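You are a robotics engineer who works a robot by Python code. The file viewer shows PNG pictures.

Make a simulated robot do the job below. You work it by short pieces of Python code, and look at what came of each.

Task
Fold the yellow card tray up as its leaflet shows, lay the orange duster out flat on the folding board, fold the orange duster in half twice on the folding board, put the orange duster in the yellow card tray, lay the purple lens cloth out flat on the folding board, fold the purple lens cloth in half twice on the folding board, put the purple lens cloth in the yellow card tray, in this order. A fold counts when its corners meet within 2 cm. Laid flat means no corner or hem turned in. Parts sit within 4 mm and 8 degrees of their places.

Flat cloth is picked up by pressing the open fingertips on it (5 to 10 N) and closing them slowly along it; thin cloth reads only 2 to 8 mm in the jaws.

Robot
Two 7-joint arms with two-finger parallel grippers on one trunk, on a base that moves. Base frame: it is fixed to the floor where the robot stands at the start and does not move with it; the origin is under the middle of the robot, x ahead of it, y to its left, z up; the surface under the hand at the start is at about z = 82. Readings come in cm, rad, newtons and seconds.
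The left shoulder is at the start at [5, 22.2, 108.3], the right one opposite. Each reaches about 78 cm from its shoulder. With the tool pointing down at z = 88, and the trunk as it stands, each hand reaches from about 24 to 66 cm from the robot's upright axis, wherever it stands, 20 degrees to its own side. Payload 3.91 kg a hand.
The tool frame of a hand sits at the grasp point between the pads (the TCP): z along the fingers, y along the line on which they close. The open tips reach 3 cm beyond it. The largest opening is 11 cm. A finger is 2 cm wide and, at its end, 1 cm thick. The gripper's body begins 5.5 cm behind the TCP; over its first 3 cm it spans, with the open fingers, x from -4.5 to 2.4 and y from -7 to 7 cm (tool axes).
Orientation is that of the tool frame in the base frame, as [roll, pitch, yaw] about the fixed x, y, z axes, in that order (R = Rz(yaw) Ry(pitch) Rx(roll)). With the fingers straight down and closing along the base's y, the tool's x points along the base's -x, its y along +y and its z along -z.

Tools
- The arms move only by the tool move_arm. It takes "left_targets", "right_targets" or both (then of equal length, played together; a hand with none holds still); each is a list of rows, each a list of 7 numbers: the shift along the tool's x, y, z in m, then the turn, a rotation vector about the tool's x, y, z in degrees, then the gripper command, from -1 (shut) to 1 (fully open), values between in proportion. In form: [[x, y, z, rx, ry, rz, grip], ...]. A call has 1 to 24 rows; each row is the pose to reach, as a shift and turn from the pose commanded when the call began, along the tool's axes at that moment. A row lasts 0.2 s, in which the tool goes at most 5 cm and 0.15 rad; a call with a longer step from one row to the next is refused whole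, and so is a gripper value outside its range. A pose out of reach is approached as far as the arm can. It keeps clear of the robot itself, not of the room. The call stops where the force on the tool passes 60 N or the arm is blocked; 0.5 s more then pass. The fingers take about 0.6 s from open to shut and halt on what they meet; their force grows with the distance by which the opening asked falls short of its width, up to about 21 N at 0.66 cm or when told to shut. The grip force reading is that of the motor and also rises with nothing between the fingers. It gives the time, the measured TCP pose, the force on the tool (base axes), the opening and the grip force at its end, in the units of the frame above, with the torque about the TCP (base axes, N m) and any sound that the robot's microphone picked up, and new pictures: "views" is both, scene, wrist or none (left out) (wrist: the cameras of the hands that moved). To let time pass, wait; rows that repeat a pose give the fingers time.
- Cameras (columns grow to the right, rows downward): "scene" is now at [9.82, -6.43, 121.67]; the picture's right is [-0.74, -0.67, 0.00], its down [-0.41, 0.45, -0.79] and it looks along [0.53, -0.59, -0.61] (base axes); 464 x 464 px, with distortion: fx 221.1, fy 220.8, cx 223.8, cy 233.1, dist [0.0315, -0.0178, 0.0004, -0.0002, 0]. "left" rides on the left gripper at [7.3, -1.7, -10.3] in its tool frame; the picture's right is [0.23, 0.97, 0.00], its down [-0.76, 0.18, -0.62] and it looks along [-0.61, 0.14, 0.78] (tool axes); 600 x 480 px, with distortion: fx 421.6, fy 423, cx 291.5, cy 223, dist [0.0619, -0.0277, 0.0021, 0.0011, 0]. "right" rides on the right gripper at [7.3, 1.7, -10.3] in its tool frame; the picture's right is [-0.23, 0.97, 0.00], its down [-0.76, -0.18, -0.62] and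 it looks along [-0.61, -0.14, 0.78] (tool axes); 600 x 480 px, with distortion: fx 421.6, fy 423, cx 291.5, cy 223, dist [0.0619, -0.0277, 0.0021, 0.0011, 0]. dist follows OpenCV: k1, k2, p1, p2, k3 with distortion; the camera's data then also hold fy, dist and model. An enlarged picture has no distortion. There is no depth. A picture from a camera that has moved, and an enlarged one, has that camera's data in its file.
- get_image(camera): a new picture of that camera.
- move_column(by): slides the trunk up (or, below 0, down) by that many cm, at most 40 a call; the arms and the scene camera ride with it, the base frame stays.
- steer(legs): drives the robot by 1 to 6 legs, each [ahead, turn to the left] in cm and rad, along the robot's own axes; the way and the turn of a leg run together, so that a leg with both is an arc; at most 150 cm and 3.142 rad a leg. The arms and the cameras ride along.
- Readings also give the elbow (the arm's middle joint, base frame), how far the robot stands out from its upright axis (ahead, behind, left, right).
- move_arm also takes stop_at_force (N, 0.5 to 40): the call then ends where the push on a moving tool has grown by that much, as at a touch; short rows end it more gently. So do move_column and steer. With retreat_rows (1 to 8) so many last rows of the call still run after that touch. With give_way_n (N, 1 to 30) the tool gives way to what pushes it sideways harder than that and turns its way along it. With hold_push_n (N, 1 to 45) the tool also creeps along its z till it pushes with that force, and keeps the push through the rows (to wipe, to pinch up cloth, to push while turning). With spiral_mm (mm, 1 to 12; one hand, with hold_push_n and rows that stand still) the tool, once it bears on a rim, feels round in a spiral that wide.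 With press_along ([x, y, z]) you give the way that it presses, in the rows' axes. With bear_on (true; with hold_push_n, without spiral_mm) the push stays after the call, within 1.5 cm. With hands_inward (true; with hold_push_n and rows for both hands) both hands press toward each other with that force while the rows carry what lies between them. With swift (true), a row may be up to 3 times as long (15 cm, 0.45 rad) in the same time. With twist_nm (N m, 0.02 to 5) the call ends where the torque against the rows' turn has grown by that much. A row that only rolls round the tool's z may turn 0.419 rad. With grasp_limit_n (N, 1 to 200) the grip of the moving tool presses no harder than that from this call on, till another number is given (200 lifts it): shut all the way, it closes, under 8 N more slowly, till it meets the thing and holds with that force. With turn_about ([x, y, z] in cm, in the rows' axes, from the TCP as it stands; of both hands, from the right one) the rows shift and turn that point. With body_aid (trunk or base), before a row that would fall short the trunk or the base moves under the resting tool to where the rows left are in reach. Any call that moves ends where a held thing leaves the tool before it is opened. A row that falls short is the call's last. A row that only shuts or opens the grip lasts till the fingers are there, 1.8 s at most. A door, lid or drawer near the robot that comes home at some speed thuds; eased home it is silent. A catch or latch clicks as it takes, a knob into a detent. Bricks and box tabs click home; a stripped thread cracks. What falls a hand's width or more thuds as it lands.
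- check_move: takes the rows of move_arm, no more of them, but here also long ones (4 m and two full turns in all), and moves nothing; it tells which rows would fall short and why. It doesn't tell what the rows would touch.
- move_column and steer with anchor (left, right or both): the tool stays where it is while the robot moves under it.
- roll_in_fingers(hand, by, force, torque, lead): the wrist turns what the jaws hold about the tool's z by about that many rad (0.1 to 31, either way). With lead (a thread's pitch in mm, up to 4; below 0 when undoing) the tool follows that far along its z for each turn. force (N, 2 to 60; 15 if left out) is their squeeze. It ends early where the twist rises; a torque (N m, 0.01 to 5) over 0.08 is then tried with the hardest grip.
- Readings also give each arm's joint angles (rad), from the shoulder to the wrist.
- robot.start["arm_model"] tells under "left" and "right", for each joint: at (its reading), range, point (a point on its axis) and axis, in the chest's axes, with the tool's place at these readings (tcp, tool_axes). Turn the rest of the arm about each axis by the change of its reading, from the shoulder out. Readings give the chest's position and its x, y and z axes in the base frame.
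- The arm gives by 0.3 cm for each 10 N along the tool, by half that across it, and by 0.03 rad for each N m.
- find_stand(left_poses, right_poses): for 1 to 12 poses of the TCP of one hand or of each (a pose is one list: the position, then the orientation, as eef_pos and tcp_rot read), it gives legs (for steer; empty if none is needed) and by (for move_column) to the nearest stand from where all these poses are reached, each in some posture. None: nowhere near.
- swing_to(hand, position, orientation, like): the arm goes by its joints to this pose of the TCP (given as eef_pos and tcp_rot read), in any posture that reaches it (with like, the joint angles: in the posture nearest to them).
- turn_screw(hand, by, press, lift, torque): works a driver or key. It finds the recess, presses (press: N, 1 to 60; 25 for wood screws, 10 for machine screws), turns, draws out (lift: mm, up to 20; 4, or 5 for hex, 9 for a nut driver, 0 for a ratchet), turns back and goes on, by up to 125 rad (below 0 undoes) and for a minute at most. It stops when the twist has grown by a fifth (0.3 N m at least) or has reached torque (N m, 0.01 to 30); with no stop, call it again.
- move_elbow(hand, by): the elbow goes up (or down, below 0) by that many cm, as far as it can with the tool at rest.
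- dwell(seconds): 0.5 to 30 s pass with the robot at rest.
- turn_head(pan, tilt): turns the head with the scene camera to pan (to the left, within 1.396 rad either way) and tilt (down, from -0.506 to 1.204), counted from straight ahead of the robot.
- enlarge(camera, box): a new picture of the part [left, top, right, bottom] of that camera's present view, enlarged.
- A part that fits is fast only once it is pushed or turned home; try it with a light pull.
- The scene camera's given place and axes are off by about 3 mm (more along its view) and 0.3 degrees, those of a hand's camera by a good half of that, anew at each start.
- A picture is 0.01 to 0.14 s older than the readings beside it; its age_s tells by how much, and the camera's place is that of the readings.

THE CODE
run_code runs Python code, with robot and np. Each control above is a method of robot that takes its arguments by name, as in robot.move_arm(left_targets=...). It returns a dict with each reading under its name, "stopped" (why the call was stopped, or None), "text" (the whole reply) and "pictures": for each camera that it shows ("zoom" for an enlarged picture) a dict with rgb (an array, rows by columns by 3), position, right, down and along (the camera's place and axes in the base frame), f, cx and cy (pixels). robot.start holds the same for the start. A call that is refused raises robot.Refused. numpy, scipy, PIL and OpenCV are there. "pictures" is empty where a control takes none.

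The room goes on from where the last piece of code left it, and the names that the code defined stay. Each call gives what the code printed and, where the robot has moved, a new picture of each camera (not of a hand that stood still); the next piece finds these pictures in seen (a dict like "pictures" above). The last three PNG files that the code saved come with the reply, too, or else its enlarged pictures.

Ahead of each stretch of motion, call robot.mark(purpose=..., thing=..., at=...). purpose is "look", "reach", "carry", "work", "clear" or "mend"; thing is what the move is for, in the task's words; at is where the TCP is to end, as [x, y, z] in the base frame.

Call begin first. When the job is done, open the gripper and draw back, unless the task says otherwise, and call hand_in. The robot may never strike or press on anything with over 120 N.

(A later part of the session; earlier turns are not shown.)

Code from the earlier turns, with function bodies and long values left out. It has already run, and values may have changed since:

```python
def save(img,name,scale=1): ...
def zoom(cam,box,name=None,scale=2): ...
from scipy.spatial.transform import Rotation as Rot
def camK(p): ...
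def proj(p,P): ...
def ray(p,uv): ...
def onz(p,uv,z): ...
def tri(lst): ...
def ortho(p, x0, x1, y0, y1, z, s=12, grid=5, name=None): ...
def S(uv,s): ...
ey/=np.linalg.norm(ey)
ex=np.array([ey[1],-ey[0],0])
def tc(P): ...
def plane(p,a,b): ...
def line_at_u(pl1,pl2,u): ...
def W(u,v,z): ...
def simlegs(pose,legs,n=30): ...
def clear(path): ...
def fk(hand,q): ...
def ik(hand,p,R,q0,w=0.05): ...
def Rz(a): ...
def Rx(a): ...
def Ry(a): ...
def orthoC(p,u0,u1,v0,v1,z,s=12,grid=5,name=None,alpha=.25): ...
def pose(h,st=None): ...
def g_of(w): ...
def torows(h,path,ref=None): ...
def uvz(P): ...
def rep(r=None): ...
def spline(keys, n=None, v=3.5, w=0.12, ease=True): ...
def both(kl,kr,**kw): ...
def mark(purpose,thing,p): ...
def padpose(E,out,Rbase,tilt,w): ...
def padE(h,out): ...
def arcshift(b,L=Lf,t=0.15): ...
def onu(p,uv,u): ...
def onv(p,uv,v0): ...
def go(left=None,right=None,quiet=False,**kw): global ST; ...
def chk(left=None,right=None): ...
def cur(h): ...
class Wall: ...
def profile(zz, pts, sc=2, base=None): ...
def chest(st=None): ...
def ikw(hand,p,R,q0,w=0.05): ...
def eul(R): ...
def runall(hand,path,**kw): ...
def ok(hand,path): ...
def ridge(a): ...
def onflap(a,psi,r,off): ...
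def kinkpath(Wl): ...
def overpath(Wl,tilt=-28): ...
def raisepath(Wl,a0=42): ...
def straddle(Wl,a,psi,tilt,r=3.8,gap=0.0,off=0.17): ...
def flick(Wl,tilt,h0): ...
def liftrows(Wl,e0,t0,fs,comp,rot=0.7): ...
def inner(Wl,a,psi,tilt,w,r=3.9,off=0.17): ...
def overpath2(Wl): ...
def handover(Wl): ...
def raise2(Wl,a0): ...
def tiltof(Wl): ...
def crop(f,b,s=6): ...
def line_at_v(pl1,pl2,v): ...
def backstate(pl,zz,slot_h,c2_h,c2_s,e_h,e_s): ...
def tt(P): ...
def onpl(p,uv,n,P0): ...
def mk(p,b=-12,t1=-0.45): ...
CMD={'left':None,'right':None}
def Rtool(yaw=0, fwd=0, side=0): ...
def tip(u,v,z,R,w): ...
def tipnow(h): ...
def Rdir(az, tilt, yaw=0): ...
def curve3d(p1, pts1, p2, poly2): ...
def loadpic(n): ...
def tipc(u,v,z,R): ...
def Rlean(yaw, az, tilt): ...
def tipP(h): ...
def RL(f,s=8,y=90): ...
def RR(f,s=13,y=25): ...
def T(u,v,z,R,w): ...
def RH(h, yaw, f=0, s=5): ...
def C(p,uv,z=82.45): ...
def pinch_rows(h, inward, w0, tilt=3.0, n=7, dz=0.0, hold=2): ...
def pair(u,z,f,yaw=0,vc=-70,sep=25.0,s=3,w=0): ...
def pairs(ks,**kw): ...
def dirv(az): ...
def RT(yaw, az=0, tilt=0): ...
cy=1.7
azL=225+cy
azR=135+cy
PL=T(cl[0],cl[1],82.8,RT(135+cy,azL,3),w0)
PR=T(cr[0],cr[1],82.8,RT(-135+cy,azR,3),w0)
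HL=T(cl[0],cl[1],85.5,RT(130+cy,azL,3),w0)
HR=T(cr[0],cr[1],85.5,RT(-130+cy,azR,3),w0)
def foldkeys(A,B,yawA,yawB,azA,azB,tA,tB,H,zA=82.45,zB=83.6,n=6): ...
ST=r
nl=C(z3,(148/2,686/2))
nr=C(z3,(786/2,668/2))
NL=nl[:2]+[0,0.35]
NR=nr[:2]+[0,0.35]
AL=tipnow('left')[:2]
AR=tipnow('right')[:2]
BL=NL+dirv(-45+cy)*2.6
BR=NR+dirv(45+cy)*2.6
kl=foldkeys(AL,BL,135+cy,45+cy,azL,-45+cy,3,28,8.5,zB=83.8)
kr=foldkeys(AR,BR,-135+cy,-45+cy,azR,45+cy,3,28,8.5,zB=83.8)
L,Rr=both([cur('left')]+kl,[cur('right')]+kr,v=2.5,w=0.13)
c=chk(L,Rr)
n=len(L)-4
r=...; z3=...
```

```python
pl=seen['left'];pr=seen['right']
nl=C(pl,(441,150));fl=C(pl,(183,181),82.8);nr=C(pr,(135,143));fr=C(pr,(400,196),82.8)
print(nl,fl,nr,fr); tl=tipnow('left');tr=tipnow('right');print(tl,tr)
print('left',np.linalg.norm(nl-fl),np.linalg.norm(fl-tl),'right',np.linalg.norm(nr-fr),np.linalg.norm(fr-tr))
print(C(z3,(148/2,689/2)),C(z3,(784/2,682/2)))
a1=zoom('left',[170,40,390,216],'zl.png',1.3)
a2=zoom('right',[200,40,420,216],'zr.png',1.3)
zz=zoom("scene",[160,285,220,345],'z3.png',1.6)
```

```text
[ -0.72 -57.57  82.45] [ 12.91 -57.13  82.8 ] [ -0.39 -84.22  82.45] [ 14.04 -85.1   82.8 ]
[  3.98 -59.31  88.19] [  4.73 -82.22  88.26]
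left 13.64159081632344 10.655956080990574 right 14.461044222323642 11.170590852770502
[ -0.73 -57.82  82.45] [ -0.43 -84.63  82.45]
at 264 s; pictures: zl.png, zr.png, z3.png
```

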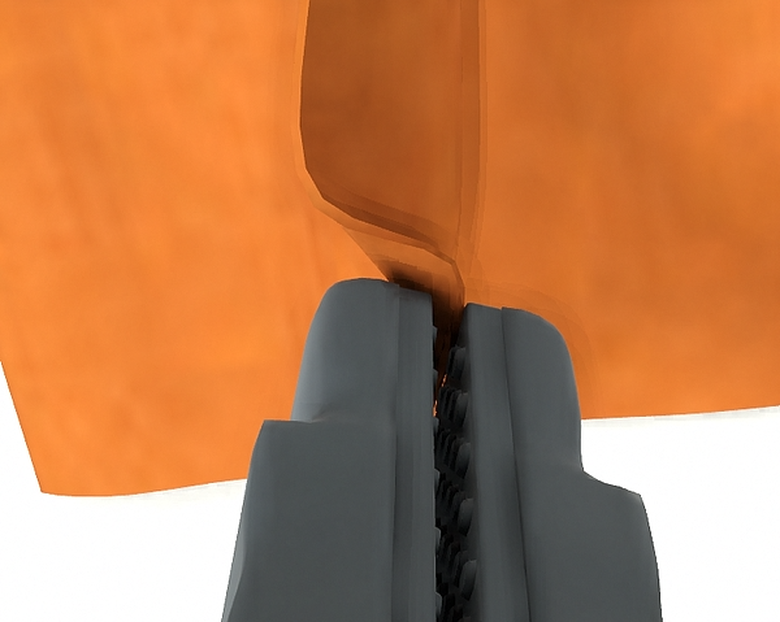

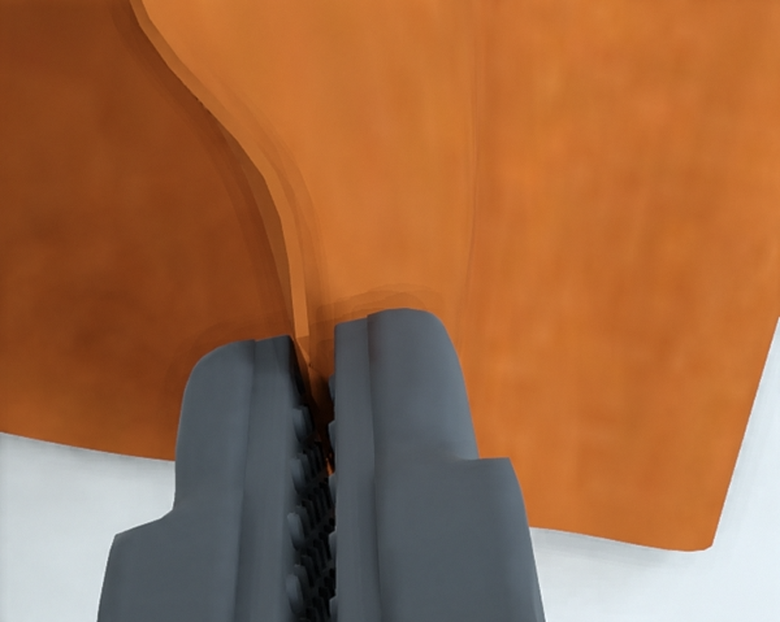

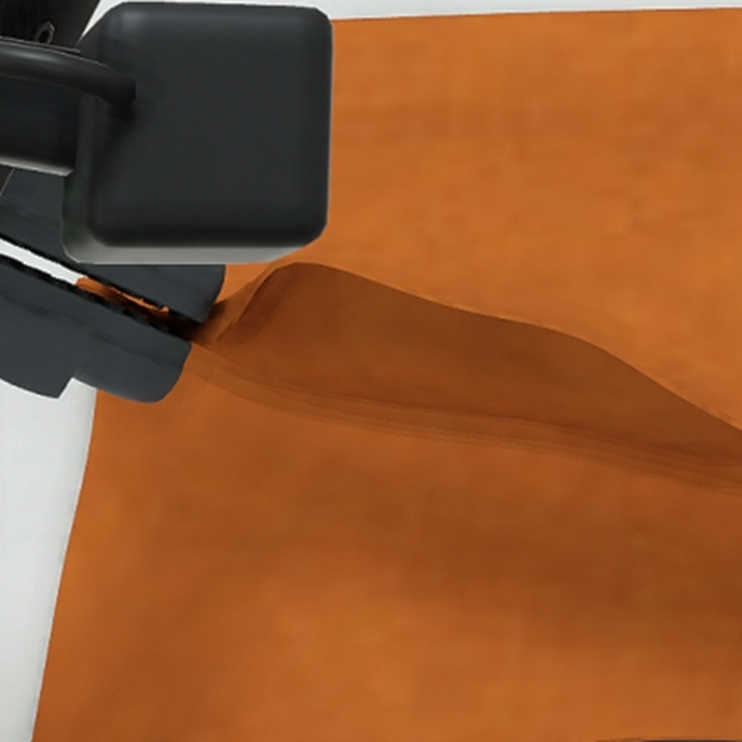

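```python
NL=nl[:2];NR=nr[:2]
BL=NL+dirv(-45+cy)*1.3;BR=NR+dirv(45+cy)*1.3
print(BL,BR,np.linalg.norm(BL-BR))
kl=[T(1.6,-58.4,86.2,RT(53+cy,-45+cy,25),0),T(BL[0],BL[1],83.7,RT(47+cy,-45+cy,27),0)]
kr=[T(2.1,-83.3,86.2,RT(-53+cy,45+cy,25),0),T(BR[0],BR[1],83.7,RT(-47+cy,45+cy,27),0)]
L,Rr=both([cur('left')]+kl,[cur('right')]+kr,v=2,w=0.12);print(len(L))
c=chk(L,Rr)
if 'every row' in c['text']:
    r=go(left=L,right=Rr,views='both')
    z3=zoom("scene",[140,230,320,410],'z3.png',2)
```

```text
[  0.22610458 -58.46156386] [  0.50156386 -83.27389542] 24.813860543420805
6
every row is in reach
t 266.2 stopped None
  left uvz [ -0.73 -57.66  86.18] rot [-25.7 -10.2  47.8] F [ 0.5 -0.8 -0.7] T [ 0.03 -0.    0.  ] open 0.19 gf 20.7
  right uvz [ -0.63 -84.12  86.08] rot [ 26.3  -9.5 -44.7] F [ 0.3  0.3 -0.3] T [-0.03  0.02  0.04] open 0.25 gf 3.7
   ["left joints allow a turn about the tool's z of: [0.0, 0.0]", "right joints allow a turn about the tool's z of: [4.014, -2.618]"]
at 266 s; pictures: scene, right, left, z3.png
```

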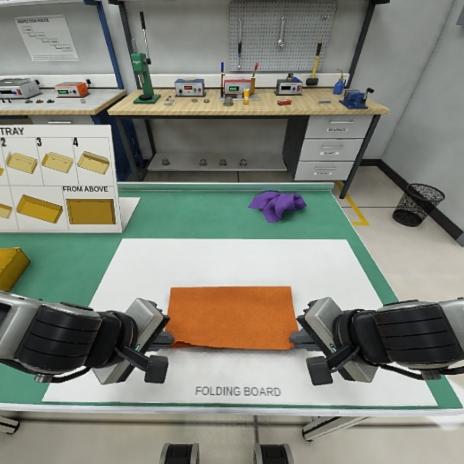

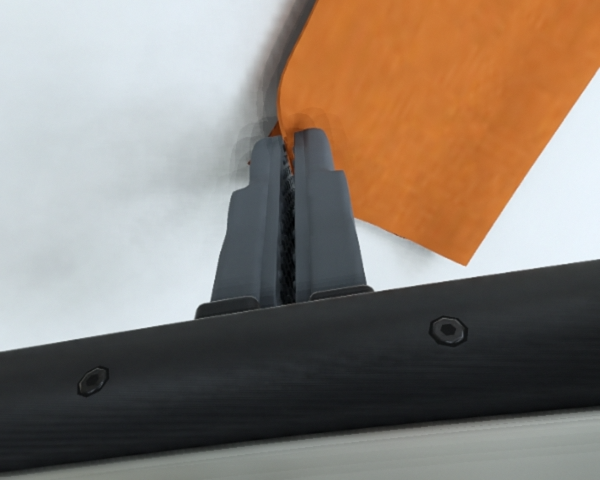

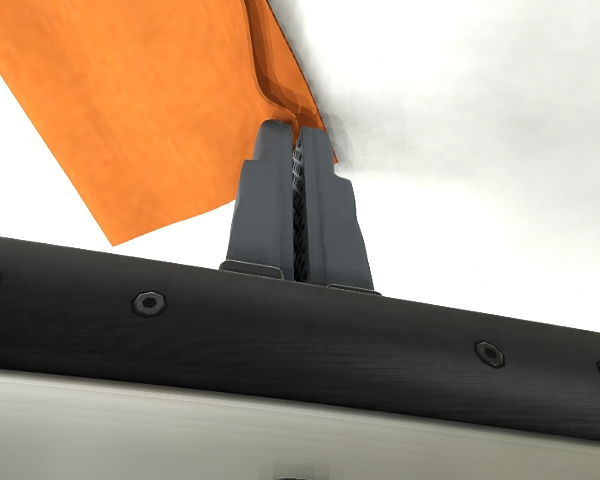

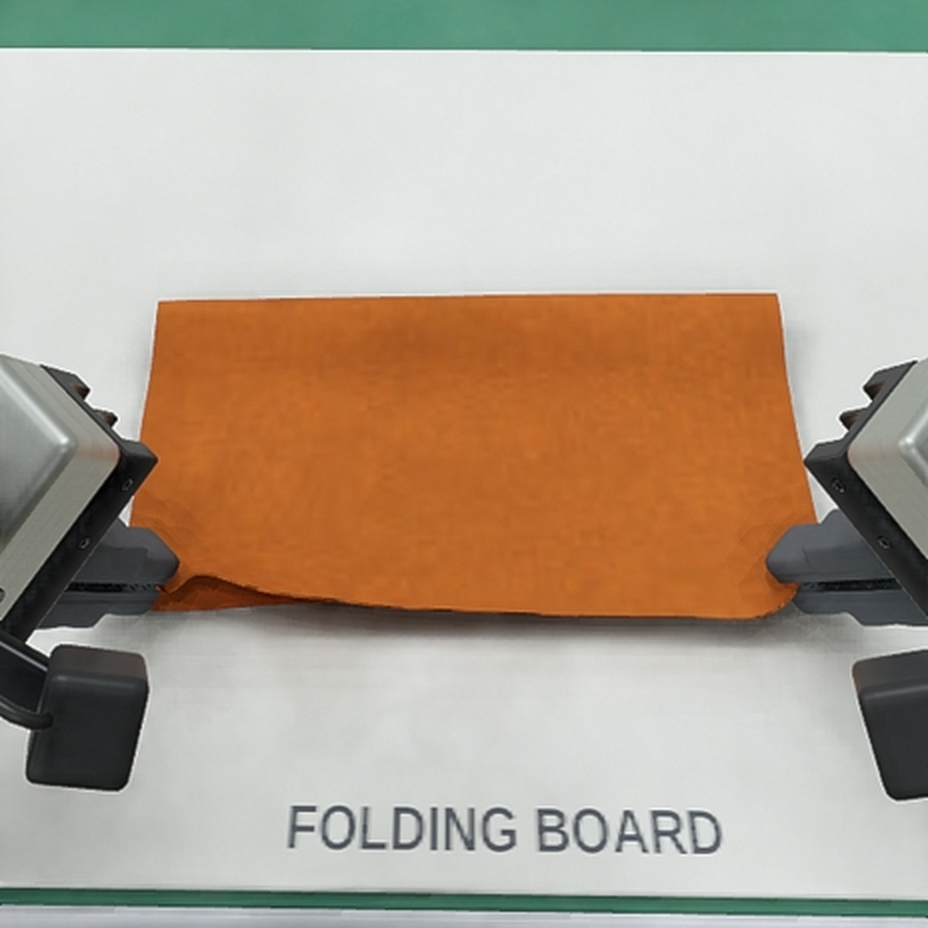

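```python
RLe=RT(47+cy,-45+cy,26);RRe=RT(-47+cy,45+cy,26)
oL=-dirv(-45+cy);oR=-dirv(45+cy)
def at(p,z,R,w): return T(p[0],p[1],z,R,w)
kl=[at(BL+oL*0.2,83.9,RLe,1.8),at(BL+oL*0.6,84.7,RLe,3.6)]
kr=[at(BR+oR*0.2,83.9,RRe,1.8),at(BR+oR*0.6,84.7,RRe,3.6)]
L,Rr=both([kl[-1],at(BL+oL*1.0,89,RT(55+cy,-45+cy,15),4.6)],[kr[-1],at(BR+oR*0.8,88,RT(-45+cy,45+cy,12),4.6)])
c=chk(kl+L,kr+Rr)
if 'every row' in c['text']:
    mark('clear','orange duster',L[-1][0])
    r=go(left=kl+L,right=kr+Rr,views='both')
    z3=zoom("scene",[140,230,320,410],'z3.png',2)
```

```text
left hand would fall short: row 1, 2, 3, 4, 5, 6 (row 1: joint 4 at its end (1 is at the shoulder); short by 0.4 cm and 0.017 rad; the last pose is in reach with the trunk moved by 5.0 cm; with body_aid the robot looks for a place from which the rows are in reach)
right hand would fall short: row 2, 3, 4 (row 2: joint 4 at its end (1 is at the shoulder); short by 1.0 cm and 0.0 rad; another posture of the arm reaches the last pose; with body_aid the robot looks for a place from which the rows are in reach)
at 266 s; pictures: scene
```

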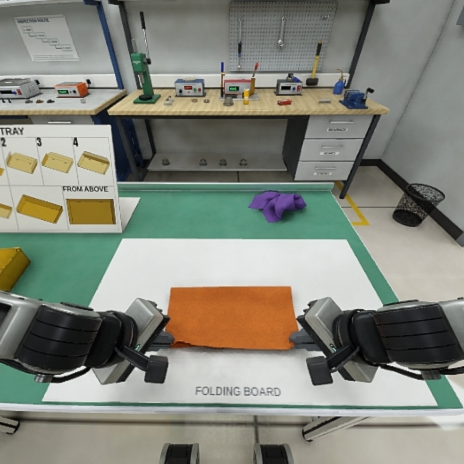

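```python
kl=[at(BL+oL*0.1,83.8,RT(47+cy,-48,25),1.8),at(BL+oL*0.5,84.5,RT(47+cy,-55,23),3.6)]
kr=[at(BR+oR*0.1,83.8,RT(-47+cy,51,25),1.8),at(BR+oR*0.5,84.5,RT(-47+cy,58,23),3.6)]
L,Rr=both([kl[-1],at(BL+np.array([0.5,1.0]),89,RT(60+cy,-80,12),4.6)],[kr[-1],at(BR+oR*0.8,88,RT(-45+cy,70,8),4.6)])
c=chk(kl+L,kr+Rr)
if 'every row' in c['text']:
    mark('clear','orange duster',L[-1][0])
    r=go(left=kl+L,right=kr+Rr,views='both')
    z3=zoom("scene",[140,230,320,410],'z3.png',2)
```

```text
every row is in reach
t 268.3 stopped None
  left uvz [  0.67 -56.93  91.86] rot [-11.8   4.8  61.5] F [-0.8 -0.4  0.6] T [ 0.01 -0.01  0.01] open 4.58 gf 0.0
  right uvz [ -0.17 -84.12  90.72] rot [  8.3   0.2 -43.1] F [-0.7  0.2 -0.1] T [ 0.   -0.01  0.  ] open 4.56 gf 0.0
   ["left joints allow a turn about the tool's z of: [2.443, -3.491]", "right joints allow a turn about the tool's z of: [3.84, -2.269]"]
at 268 s; pictures: scene, right, left, z3.png
```

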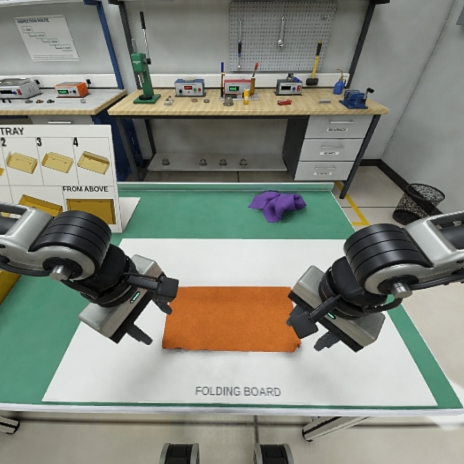

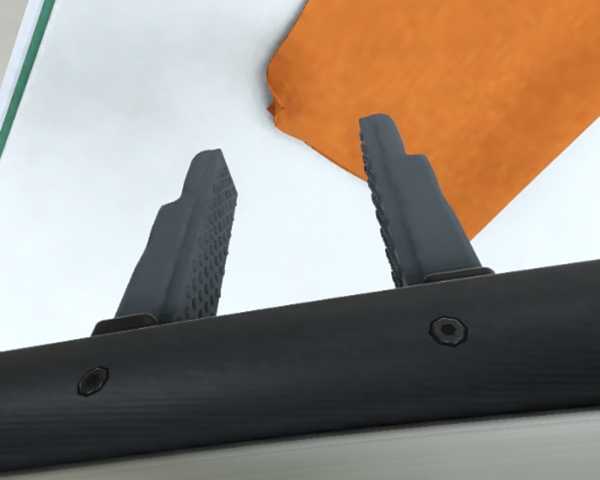

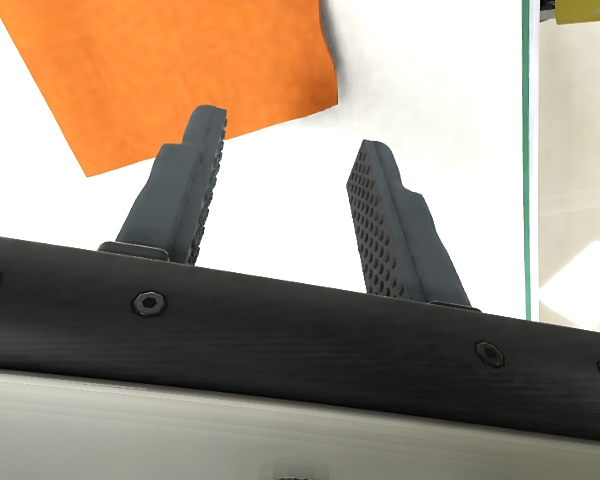

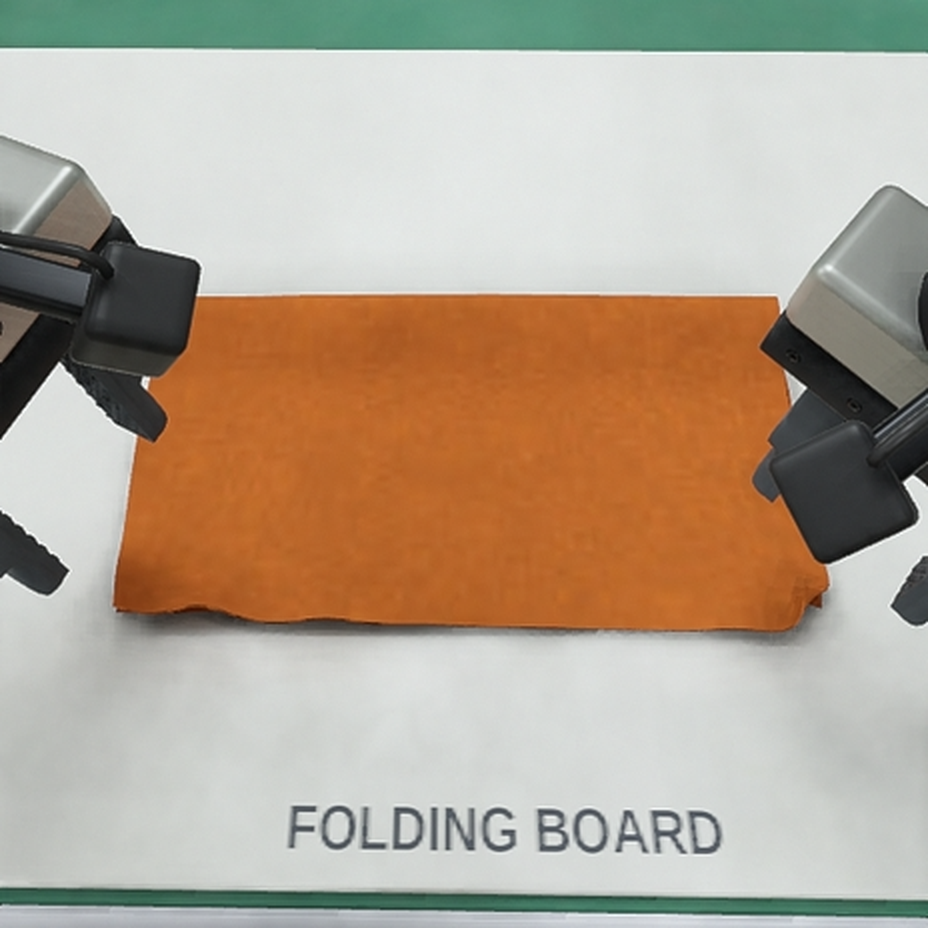

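```python
pl=seen['left'];pr=seen['right']
a1=zoom('left',[270,20,400,124],'zl.png',1.3)
a2=zoom('right',[220,50,350,154],'zr.png',1.3)
zz=zoom("scene",[280,325,315,360],'z3.png',1.6)
print('L corner',C(pl,(338,104)),'fold L',C(pl,(87,177),82.8),'R bottom',C(pr,(267,109)),'R top',C(pr,(283,105),83.3))
print('scene fold R',C(z3,(778/2,297/2),82.8))
```

```text
L corner [ -1.1  -57.42  82.45] fold L [ 12.86 -56.85  82.8 ] R bottom [ -0.49 -84.1   82.45] R top [ -0.17 -83.37  83.3 ]
scene fold R [ 12.82 -85.88  82.8 ]
at 268 s; pictures: zl.png, zr.png, z3.png
```

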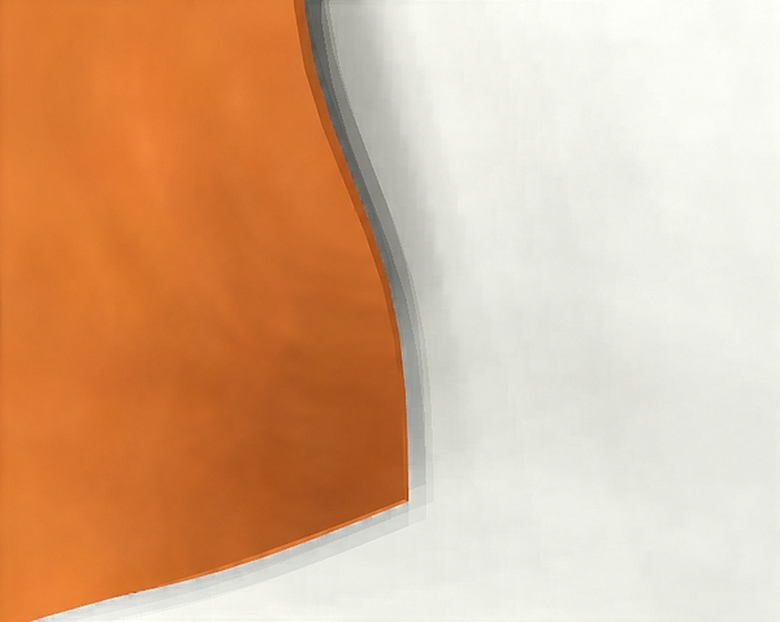

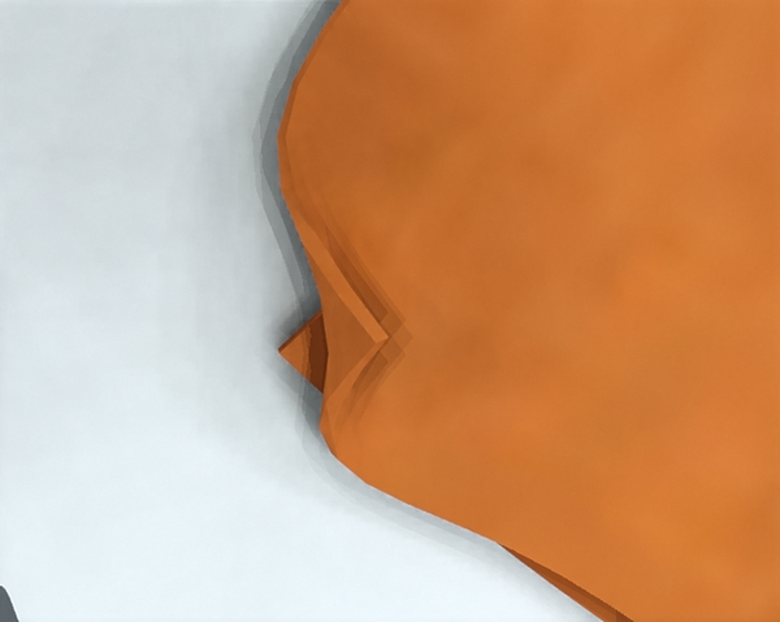

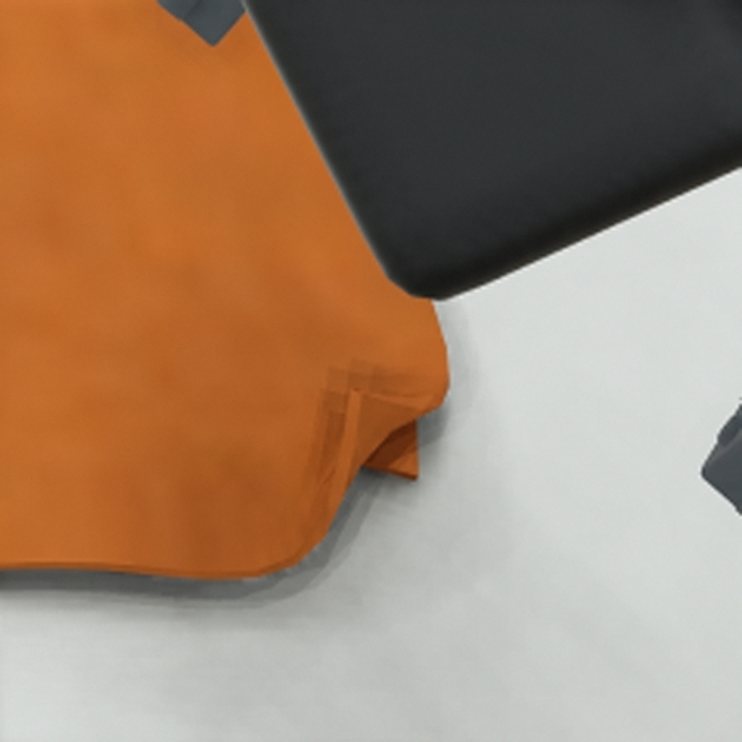

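```python
Pb,e=tri([(a2,(279/1.3,350/1.3)),(zz,(417/1.6,478/1.6))]);print('R bottom',uvz(Pb),e)
Pt,e=tri([(a2,(385/1.3,338/1.3)),(zz,(356/1.6,392/1.6))]);print('R top',uvz(Pt),e,np.linalg.norm(Pb-Pt))
zl=zoom("scene",[150,330,185,365],'z3.png',1.6)
orthoC(z3,-6,18,-92,-52,82.7,s=24,name='o.png')
```

```text
R bottom [ -0.86 -84.1   83.42] [np.float64(0.2566874979307872), np.float64(0.256687497930812)]
R top [ -0.78 -83.17  85.3 ] [np.float64(0.2570971273382394), np.float64(0.25709712733824097)] 2.0975238903882563
at 268 s; pictures: z3.png, o.png
```

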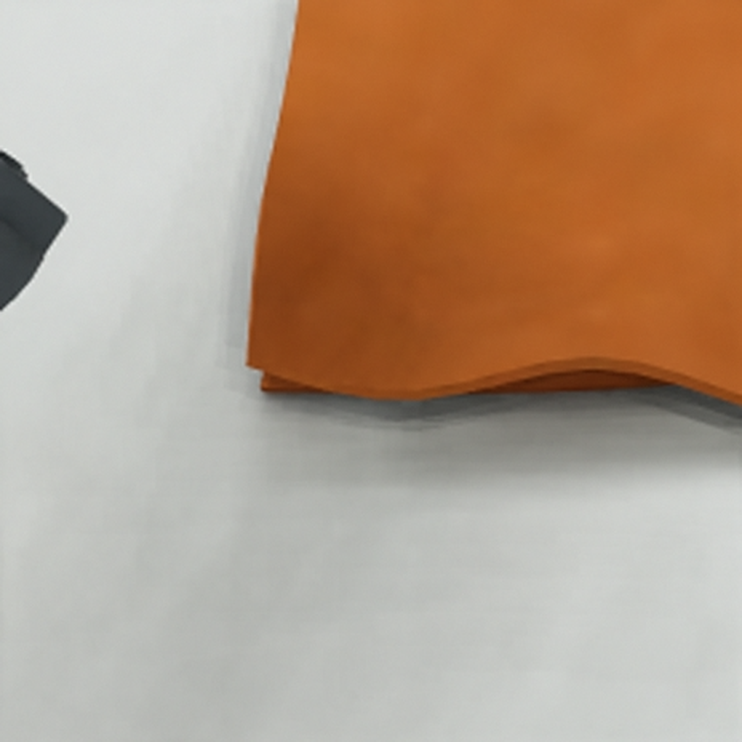

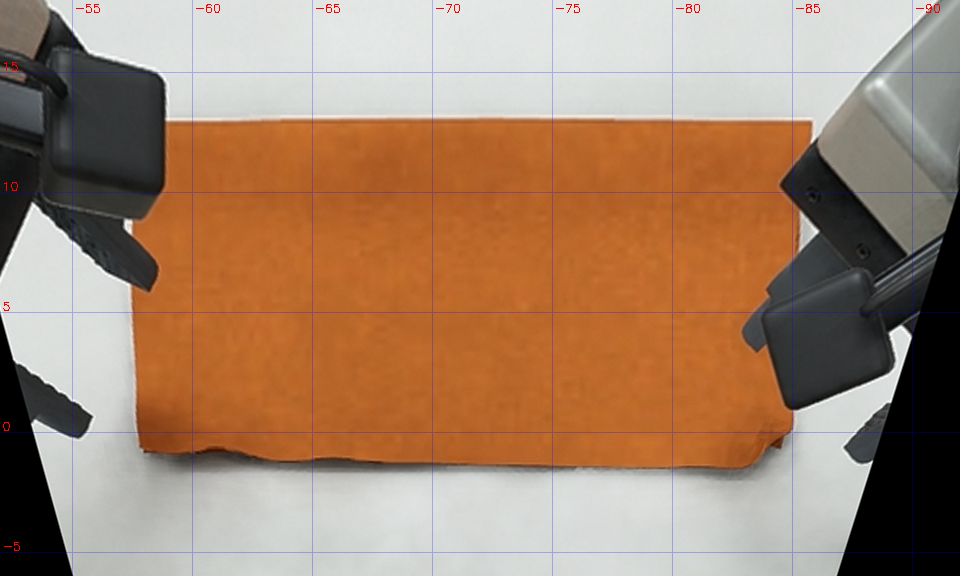

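```python
NRb=np.array([-0.45,-84.12]); dR=dirv(45+cy)
RRi=RT(-45+cy,0,0); w0=4.6
def inner_at(c,d,s,z,R,w): 
    p=c+d*(s-w/2); return T(p[0],p[1],z,R,w)
kr=[cur('right'),inner_at(NRb,dR,2.7,85,RRi,w0),inner_at(NRb,dR,2.3,83.6,RRi,w0),inner_at(NRb,dR,0.6,83.3,RRi,w0),inner_at(NRb,dR,-0.5,83.0,RRi,w0),inner_at(NRb,dR,-0.6,82.5,RRi,w0)]
Rr=spline(kr,v=1.2,w=0.1); print(len(Rr))
wait=T(-2.5,-88,88,RT(-45+cy,90,14),w0)
Rr2=spline([Rr[-1],inner_at(NRb,dR,-0.8,85,RRi,w0),wait],v=2.5)
Rall=Rr+[Rr[-1]]+Rr2
FRf=np.array([12.85,-85.4]); dF=dirv(135+cy)
HL=inner_at(FRf,dF,2.9,86.5,RT(225+cy,135+cy,3),w0)
Lall=spline([cur('left'),T(9,-63,92,RT(120,0,0),w0),T(14,-76,91,RT(185,180,4),w0),HL],n=24)
Rall=Rall+[Rall[-1]]*(24-len(Rall)); print(len(Rall))
Ls=[cur('left')]+Lall
print(max((Rot.from_matrix(Ls[i+1][1]@Ls[i][1].T)).magnitude() for i in range(24)))
c=chk(Lall,Rall)
```

```text
9
24
0.1480325037131392
every row is in reach
at 268 s; pictures: scene
```

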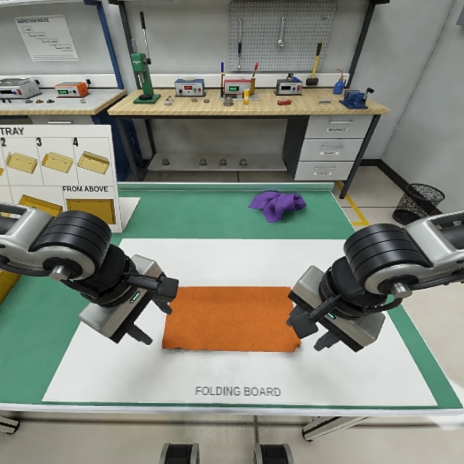

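```python
mark('work','orange duster',HL[0])
r=go(left=Lall,right=Rall,views='both')
pl=seen['left'] if False else r['pictures']['left'];pr=r['pictures']['right']
print(proj(pr,W(-0.45,-84.1,82.6)))
zz=zoom("scene",[270,315,320,365],'z3.png',1.6)
```

```text
t 273.4 stopped None
  left uvz [ 12.62 -85.31  89.2 ] rot [  -1.8    3.9 -133.5] F [ 0.   0.4 -0.1] T [-0.01 -0.01  0.01] open 4.58 gf 0.2
  right uvz [ -2.75 -88.56  90.67] rot [ 13.7   5.4 -43.2] F [-0.7 -0.3 -0.2] T [ 0.03 -0.    0.01] open 4.56 gf 0.2
   ["left joints allow a turn about the tool's z of: [5.061, -0.873]", "right joints allow a turn about the tool's z of: [4.014, -1.92]"]
[[361.00237276  73.16613159]]
at 273 s; pictures: scene, right, left, z3.png
```

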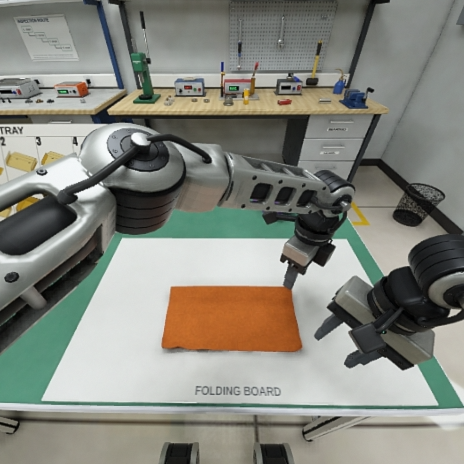

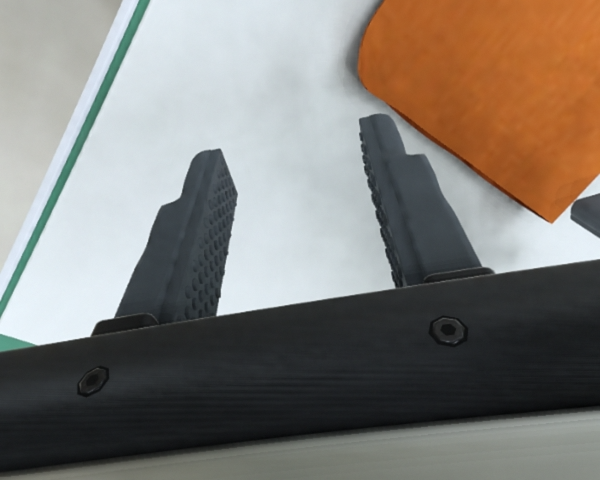

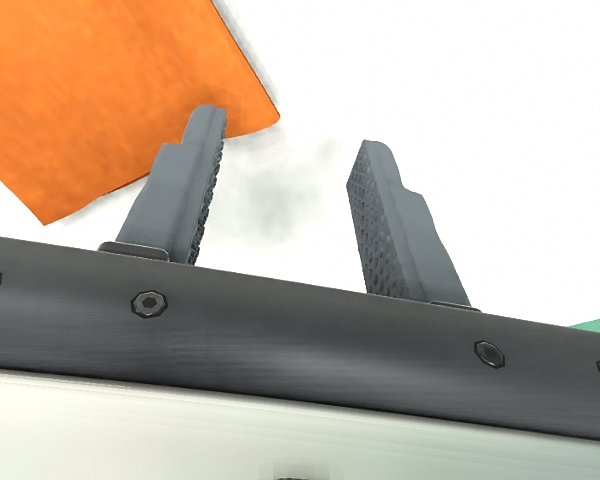

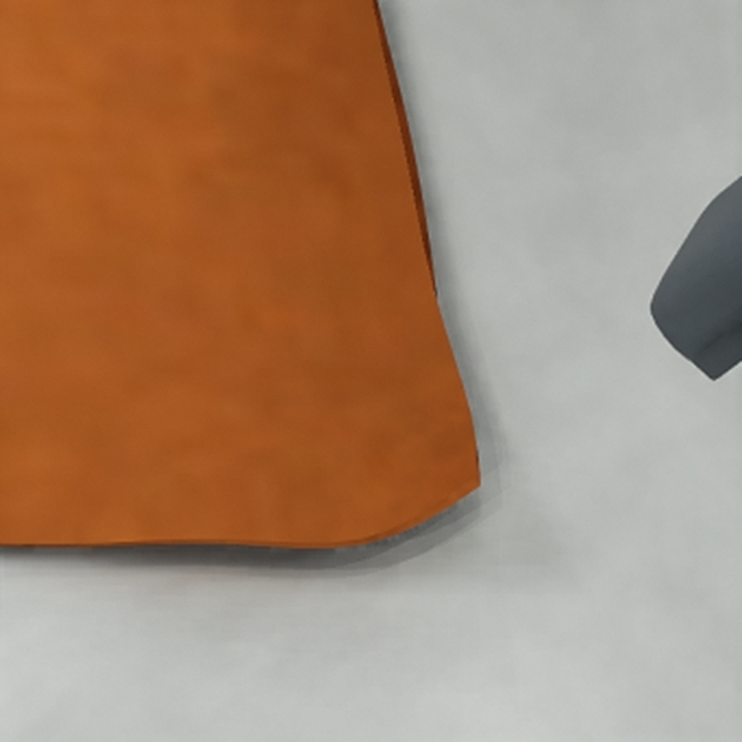

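```python
P,e=tri([(pl,(45,225)),(zz,(480/1.6,486/1.6))]);print('NR top',uvz(P),e)
P,e=tri([(pl,(45,225)),(pr,(358,72))]);print('NR top',uvz(P),e)
P,e=tri([(pl,(279,119)),(pr,(552,222))]);print('FR fold',uvz(P),e, C(pl,(279,119),82.8))
z3=zoom("scene",[140,230,320,410],'z3.png',2)
orthoC(z3,-6,18,-92,-52,82.7,s=24,name='o.png')
a2=zoom('right',[330,20,460,124],'zr.png',1.3)
```

```text
NR top [ -1.23 -84.34  83.72] [np.float64(0.3257721453721349), np.float64(0.3257721453721836)]
NR top [ -1.   -84.08  83.79] [np.float64(0.11139521127644182), np.float64(0.11139521127644748)]
FR fold [ 12.12 -84.68  84.32] [np.float64(0.10483186987250363), np.float64(0.10483186987247882)] [ 11.64 -85.1   82.8 ]
at 273 s; pictures: z3.png, o.png, zr.png
```

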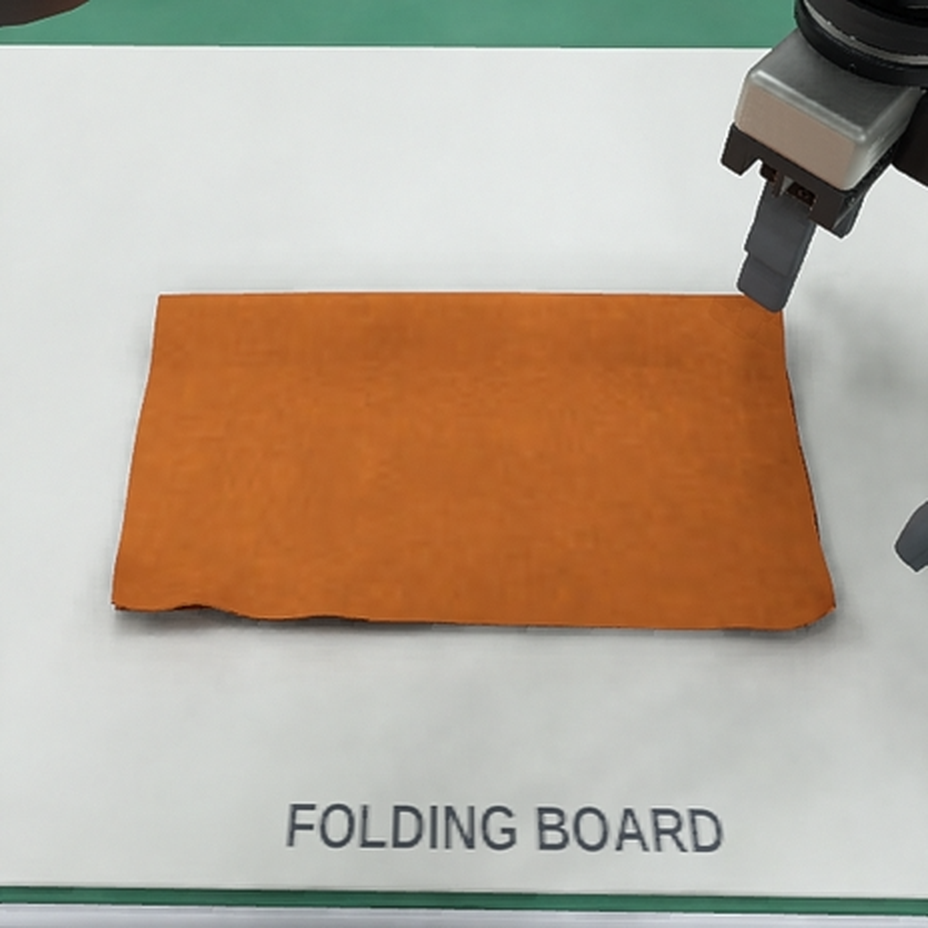

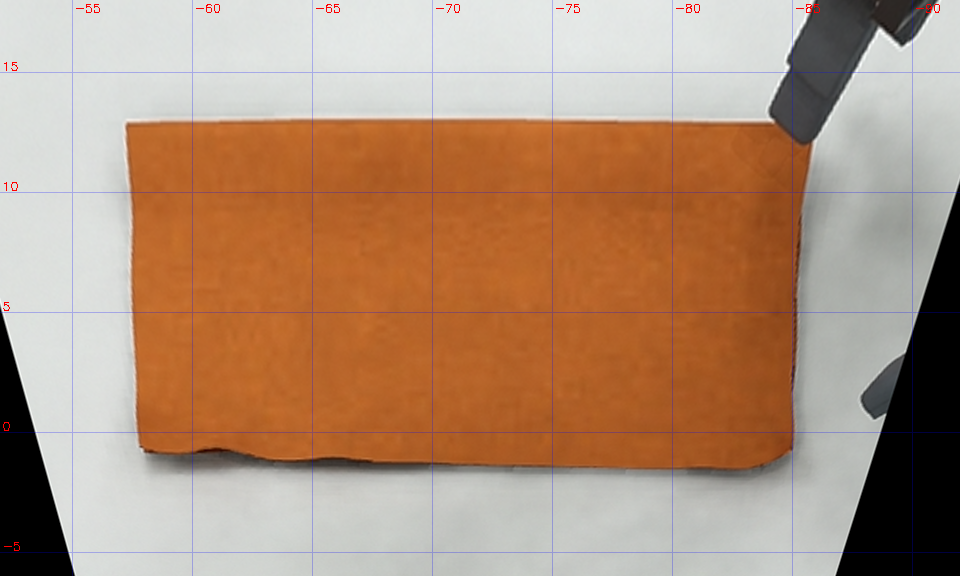

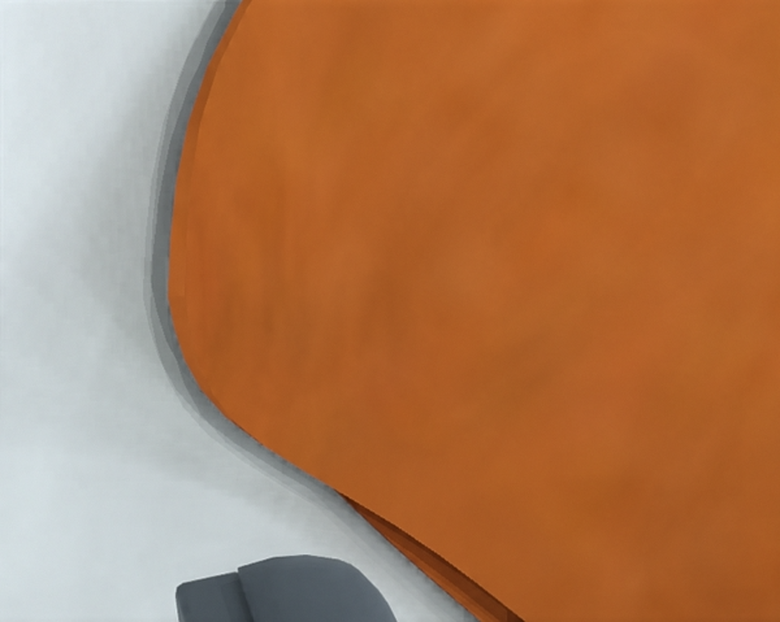

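```python
def pinch_rows(h,inward,w0,tilt=0.0,n=6,dz=-0.08,hold=1,wend=0.35):
    p,R=pose(h)[:2]
    d=inward[0]*ex+inward[1]*ey; d=np.array([d[0],d[1],0.]); d/=np.linalg.norm(d)
    sg=np.sign(R[:,1]@d)
    Pin=p+R@np.array([0,sg*w0/2,3.0])+np.array([0,0,dz])
    ax=np.cross(np.array([0,0,-1.]),d)
    R2=Rot.from_rotvec(ax*np.radians(tilt)).as_matrix()@R
    rows=[]
    for i in range(1,n+1):
        w=w0*(1-i/n)+wend*i/n
        rows.append((Pin-R2@np.array([0,sg*w/2,3.0]),R2,g_of(w) if i<n else -1.0))
    return rows+[rows[-1]]*hold
FRf=np.array([12.5,-84.8]); dF=dirv(135+cy)
RLf=RT(225+cy,135+cy,6)
PL=inner_at(FRf,dF,3.0,83.0,RLf,w0)
mark('reach','orange duster',PL[0])
L=spline([cur('left'),PL],v=1.5)
r=go(left=L,quiet=True)
r=go(left=[L[-1]]*3,hold_push_n=6,views='wrist'); print(tipnow('left'))
save(r['pictures']['left']['rgb'],'p0.png')
```

```text
t 275.6 stopped None
  left uvz [ 12.2 -84.6  85.6] rot [  -2.9    6.7 -133.3] F [0.9 0.9 6.8] T [-0.13 -0.15 -0.02] open 4.56 gf 0.0
  right uvz [ -2.76 -88.52  90.7 ] rot [ 13.6   5.2 -43.2] F [-0.1  0.2  0.2] T [ 0.01 -0.01 -0.01] open 4.56 gf 0.1
   ["left joints allow a turn about the tool's z of: [4.887, -0.873]"]
[ 11.98 -84.39  82.62]
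at 276 s; pictures: scene, left, p0.png
```

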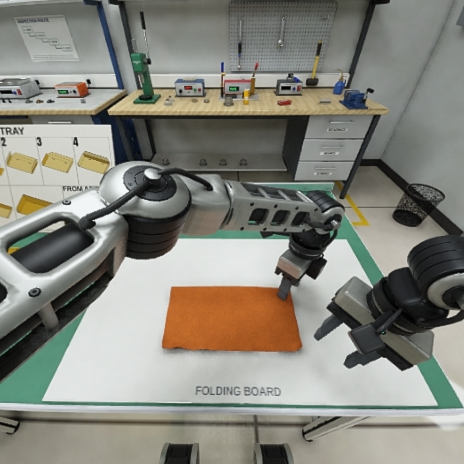

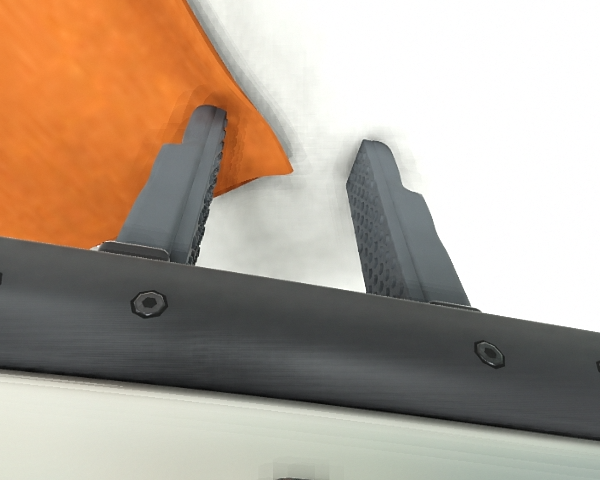

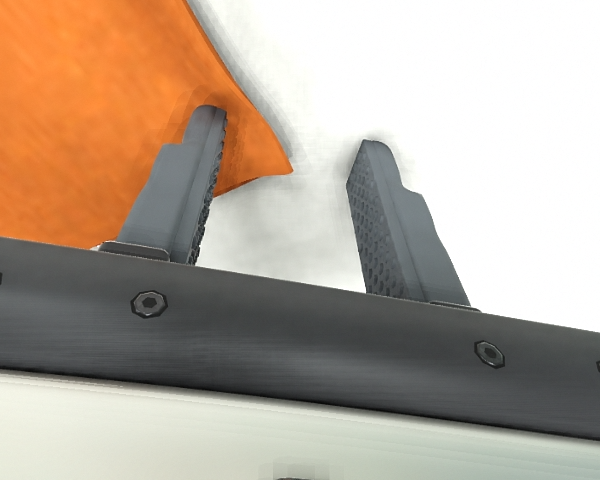

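```python
L=pinch_rows('left',dF,4.56,dz=-0.12)
r=go(left=L,views='wrist'); AF=tipnow('left');print(AF)
a1=zoom('left',[190,40,410,216],'zl.png',1.3)
NRb=np.array([-0.5,-84.1])
RRn=RT(-45+cy,45+cy,6)
PR=inner_at(NRb,dR,2.9,83.0,RRn,w0); PRc=inner_at(NRb,dR,2.9,82.6,RRn,0.3)
for ln,yy in ((28,215),(33,215),(33,225),(38,215)):
    LL=T(AF[0],AF[1],83.3,RT(yy+cy,188,ln),0)
    print(ln,yy);c=chk([LL,LL,LL],[cur('right'),PR,PRc])
```

```text
t 277.1 stopped None
  left uvz [ 10.72 -83.17  85.55] rot [  -3.2    7.  -133.2] F [0.5 0.2 5.1] T [ 0.   -0.02  0.04] open 0.28 gf 10.9
  right uvz [ -2.76 -88.54  90.69] rot [ 13.7   5.4 -43.2] F [-0.9  0.3  0.5] T [-0.01  0.01  0.  ] open 4.56 gf 0.0
   ["left joints allow a turn about the tool's z of: [5.061, -0.873]"]
[ 10.49 -82.96  82.57]
28 215
every row is in reach
33 215
left hand would fall short: row 1, 2, 3 (row 1: joint 2 at its end (1 is at the shoulder); short by 0.3 cm and 0.087 rad; the last pose is in reach with the trunk moved by -10.0 cm; with body_aid the robot looks for a place from which the rows are in reach)
33 225
left hand would fall short: row 1, 2, 3 (row 1: joint 2 at its end (1 is at the shoulder); short by 0.3 cm and 0.105 rad; the last pose is in reach with the trunk moved by -10.0 cm; with body_aid the robot looks for a place from which the rows are in reach)
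38 215
left hand would fall short: row 1, 2, 3 (row 1: joint 2 at its end (1 is at the shoulder); short by 0.6 cm and 0.192 rad; no clear posture reaches the last pose from here; it does with the base 10.0 cm ahead and 0.0 to the left; it does with the tool turned by [-0.157, -0.489, 0.087] rad about the base axes; with body_aid the robot looks for a place from which the rows are in reach)
at 277 s; pictures: scene, left, zl.png
```

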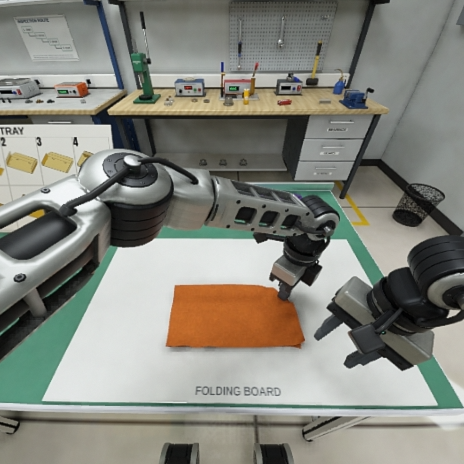

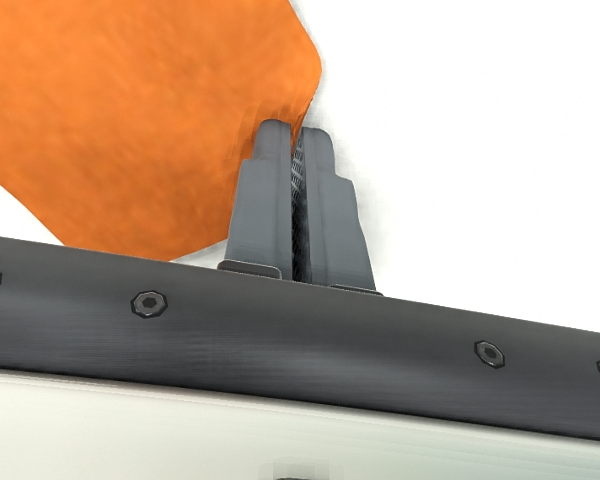

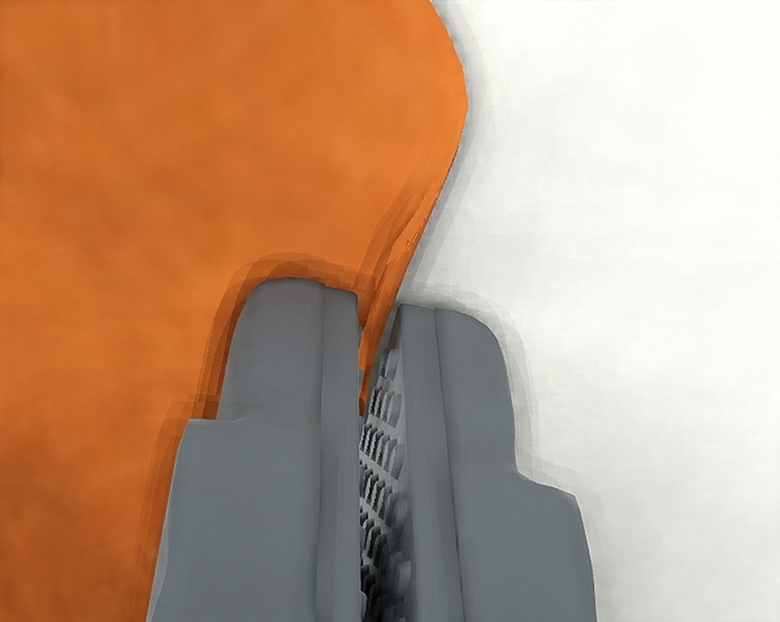

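```python
z3=zoom("scene",[140,230,320,410],'z3.png',2)
orthoC(z3,-6,18,-92,-52,82.7,s=24,name='o.png')
a2=zoom('right',[330,0,600,216],'zr.png',1.3)
```

```text
at 277 s; pictures: z3.png, o.png, zr.png
```

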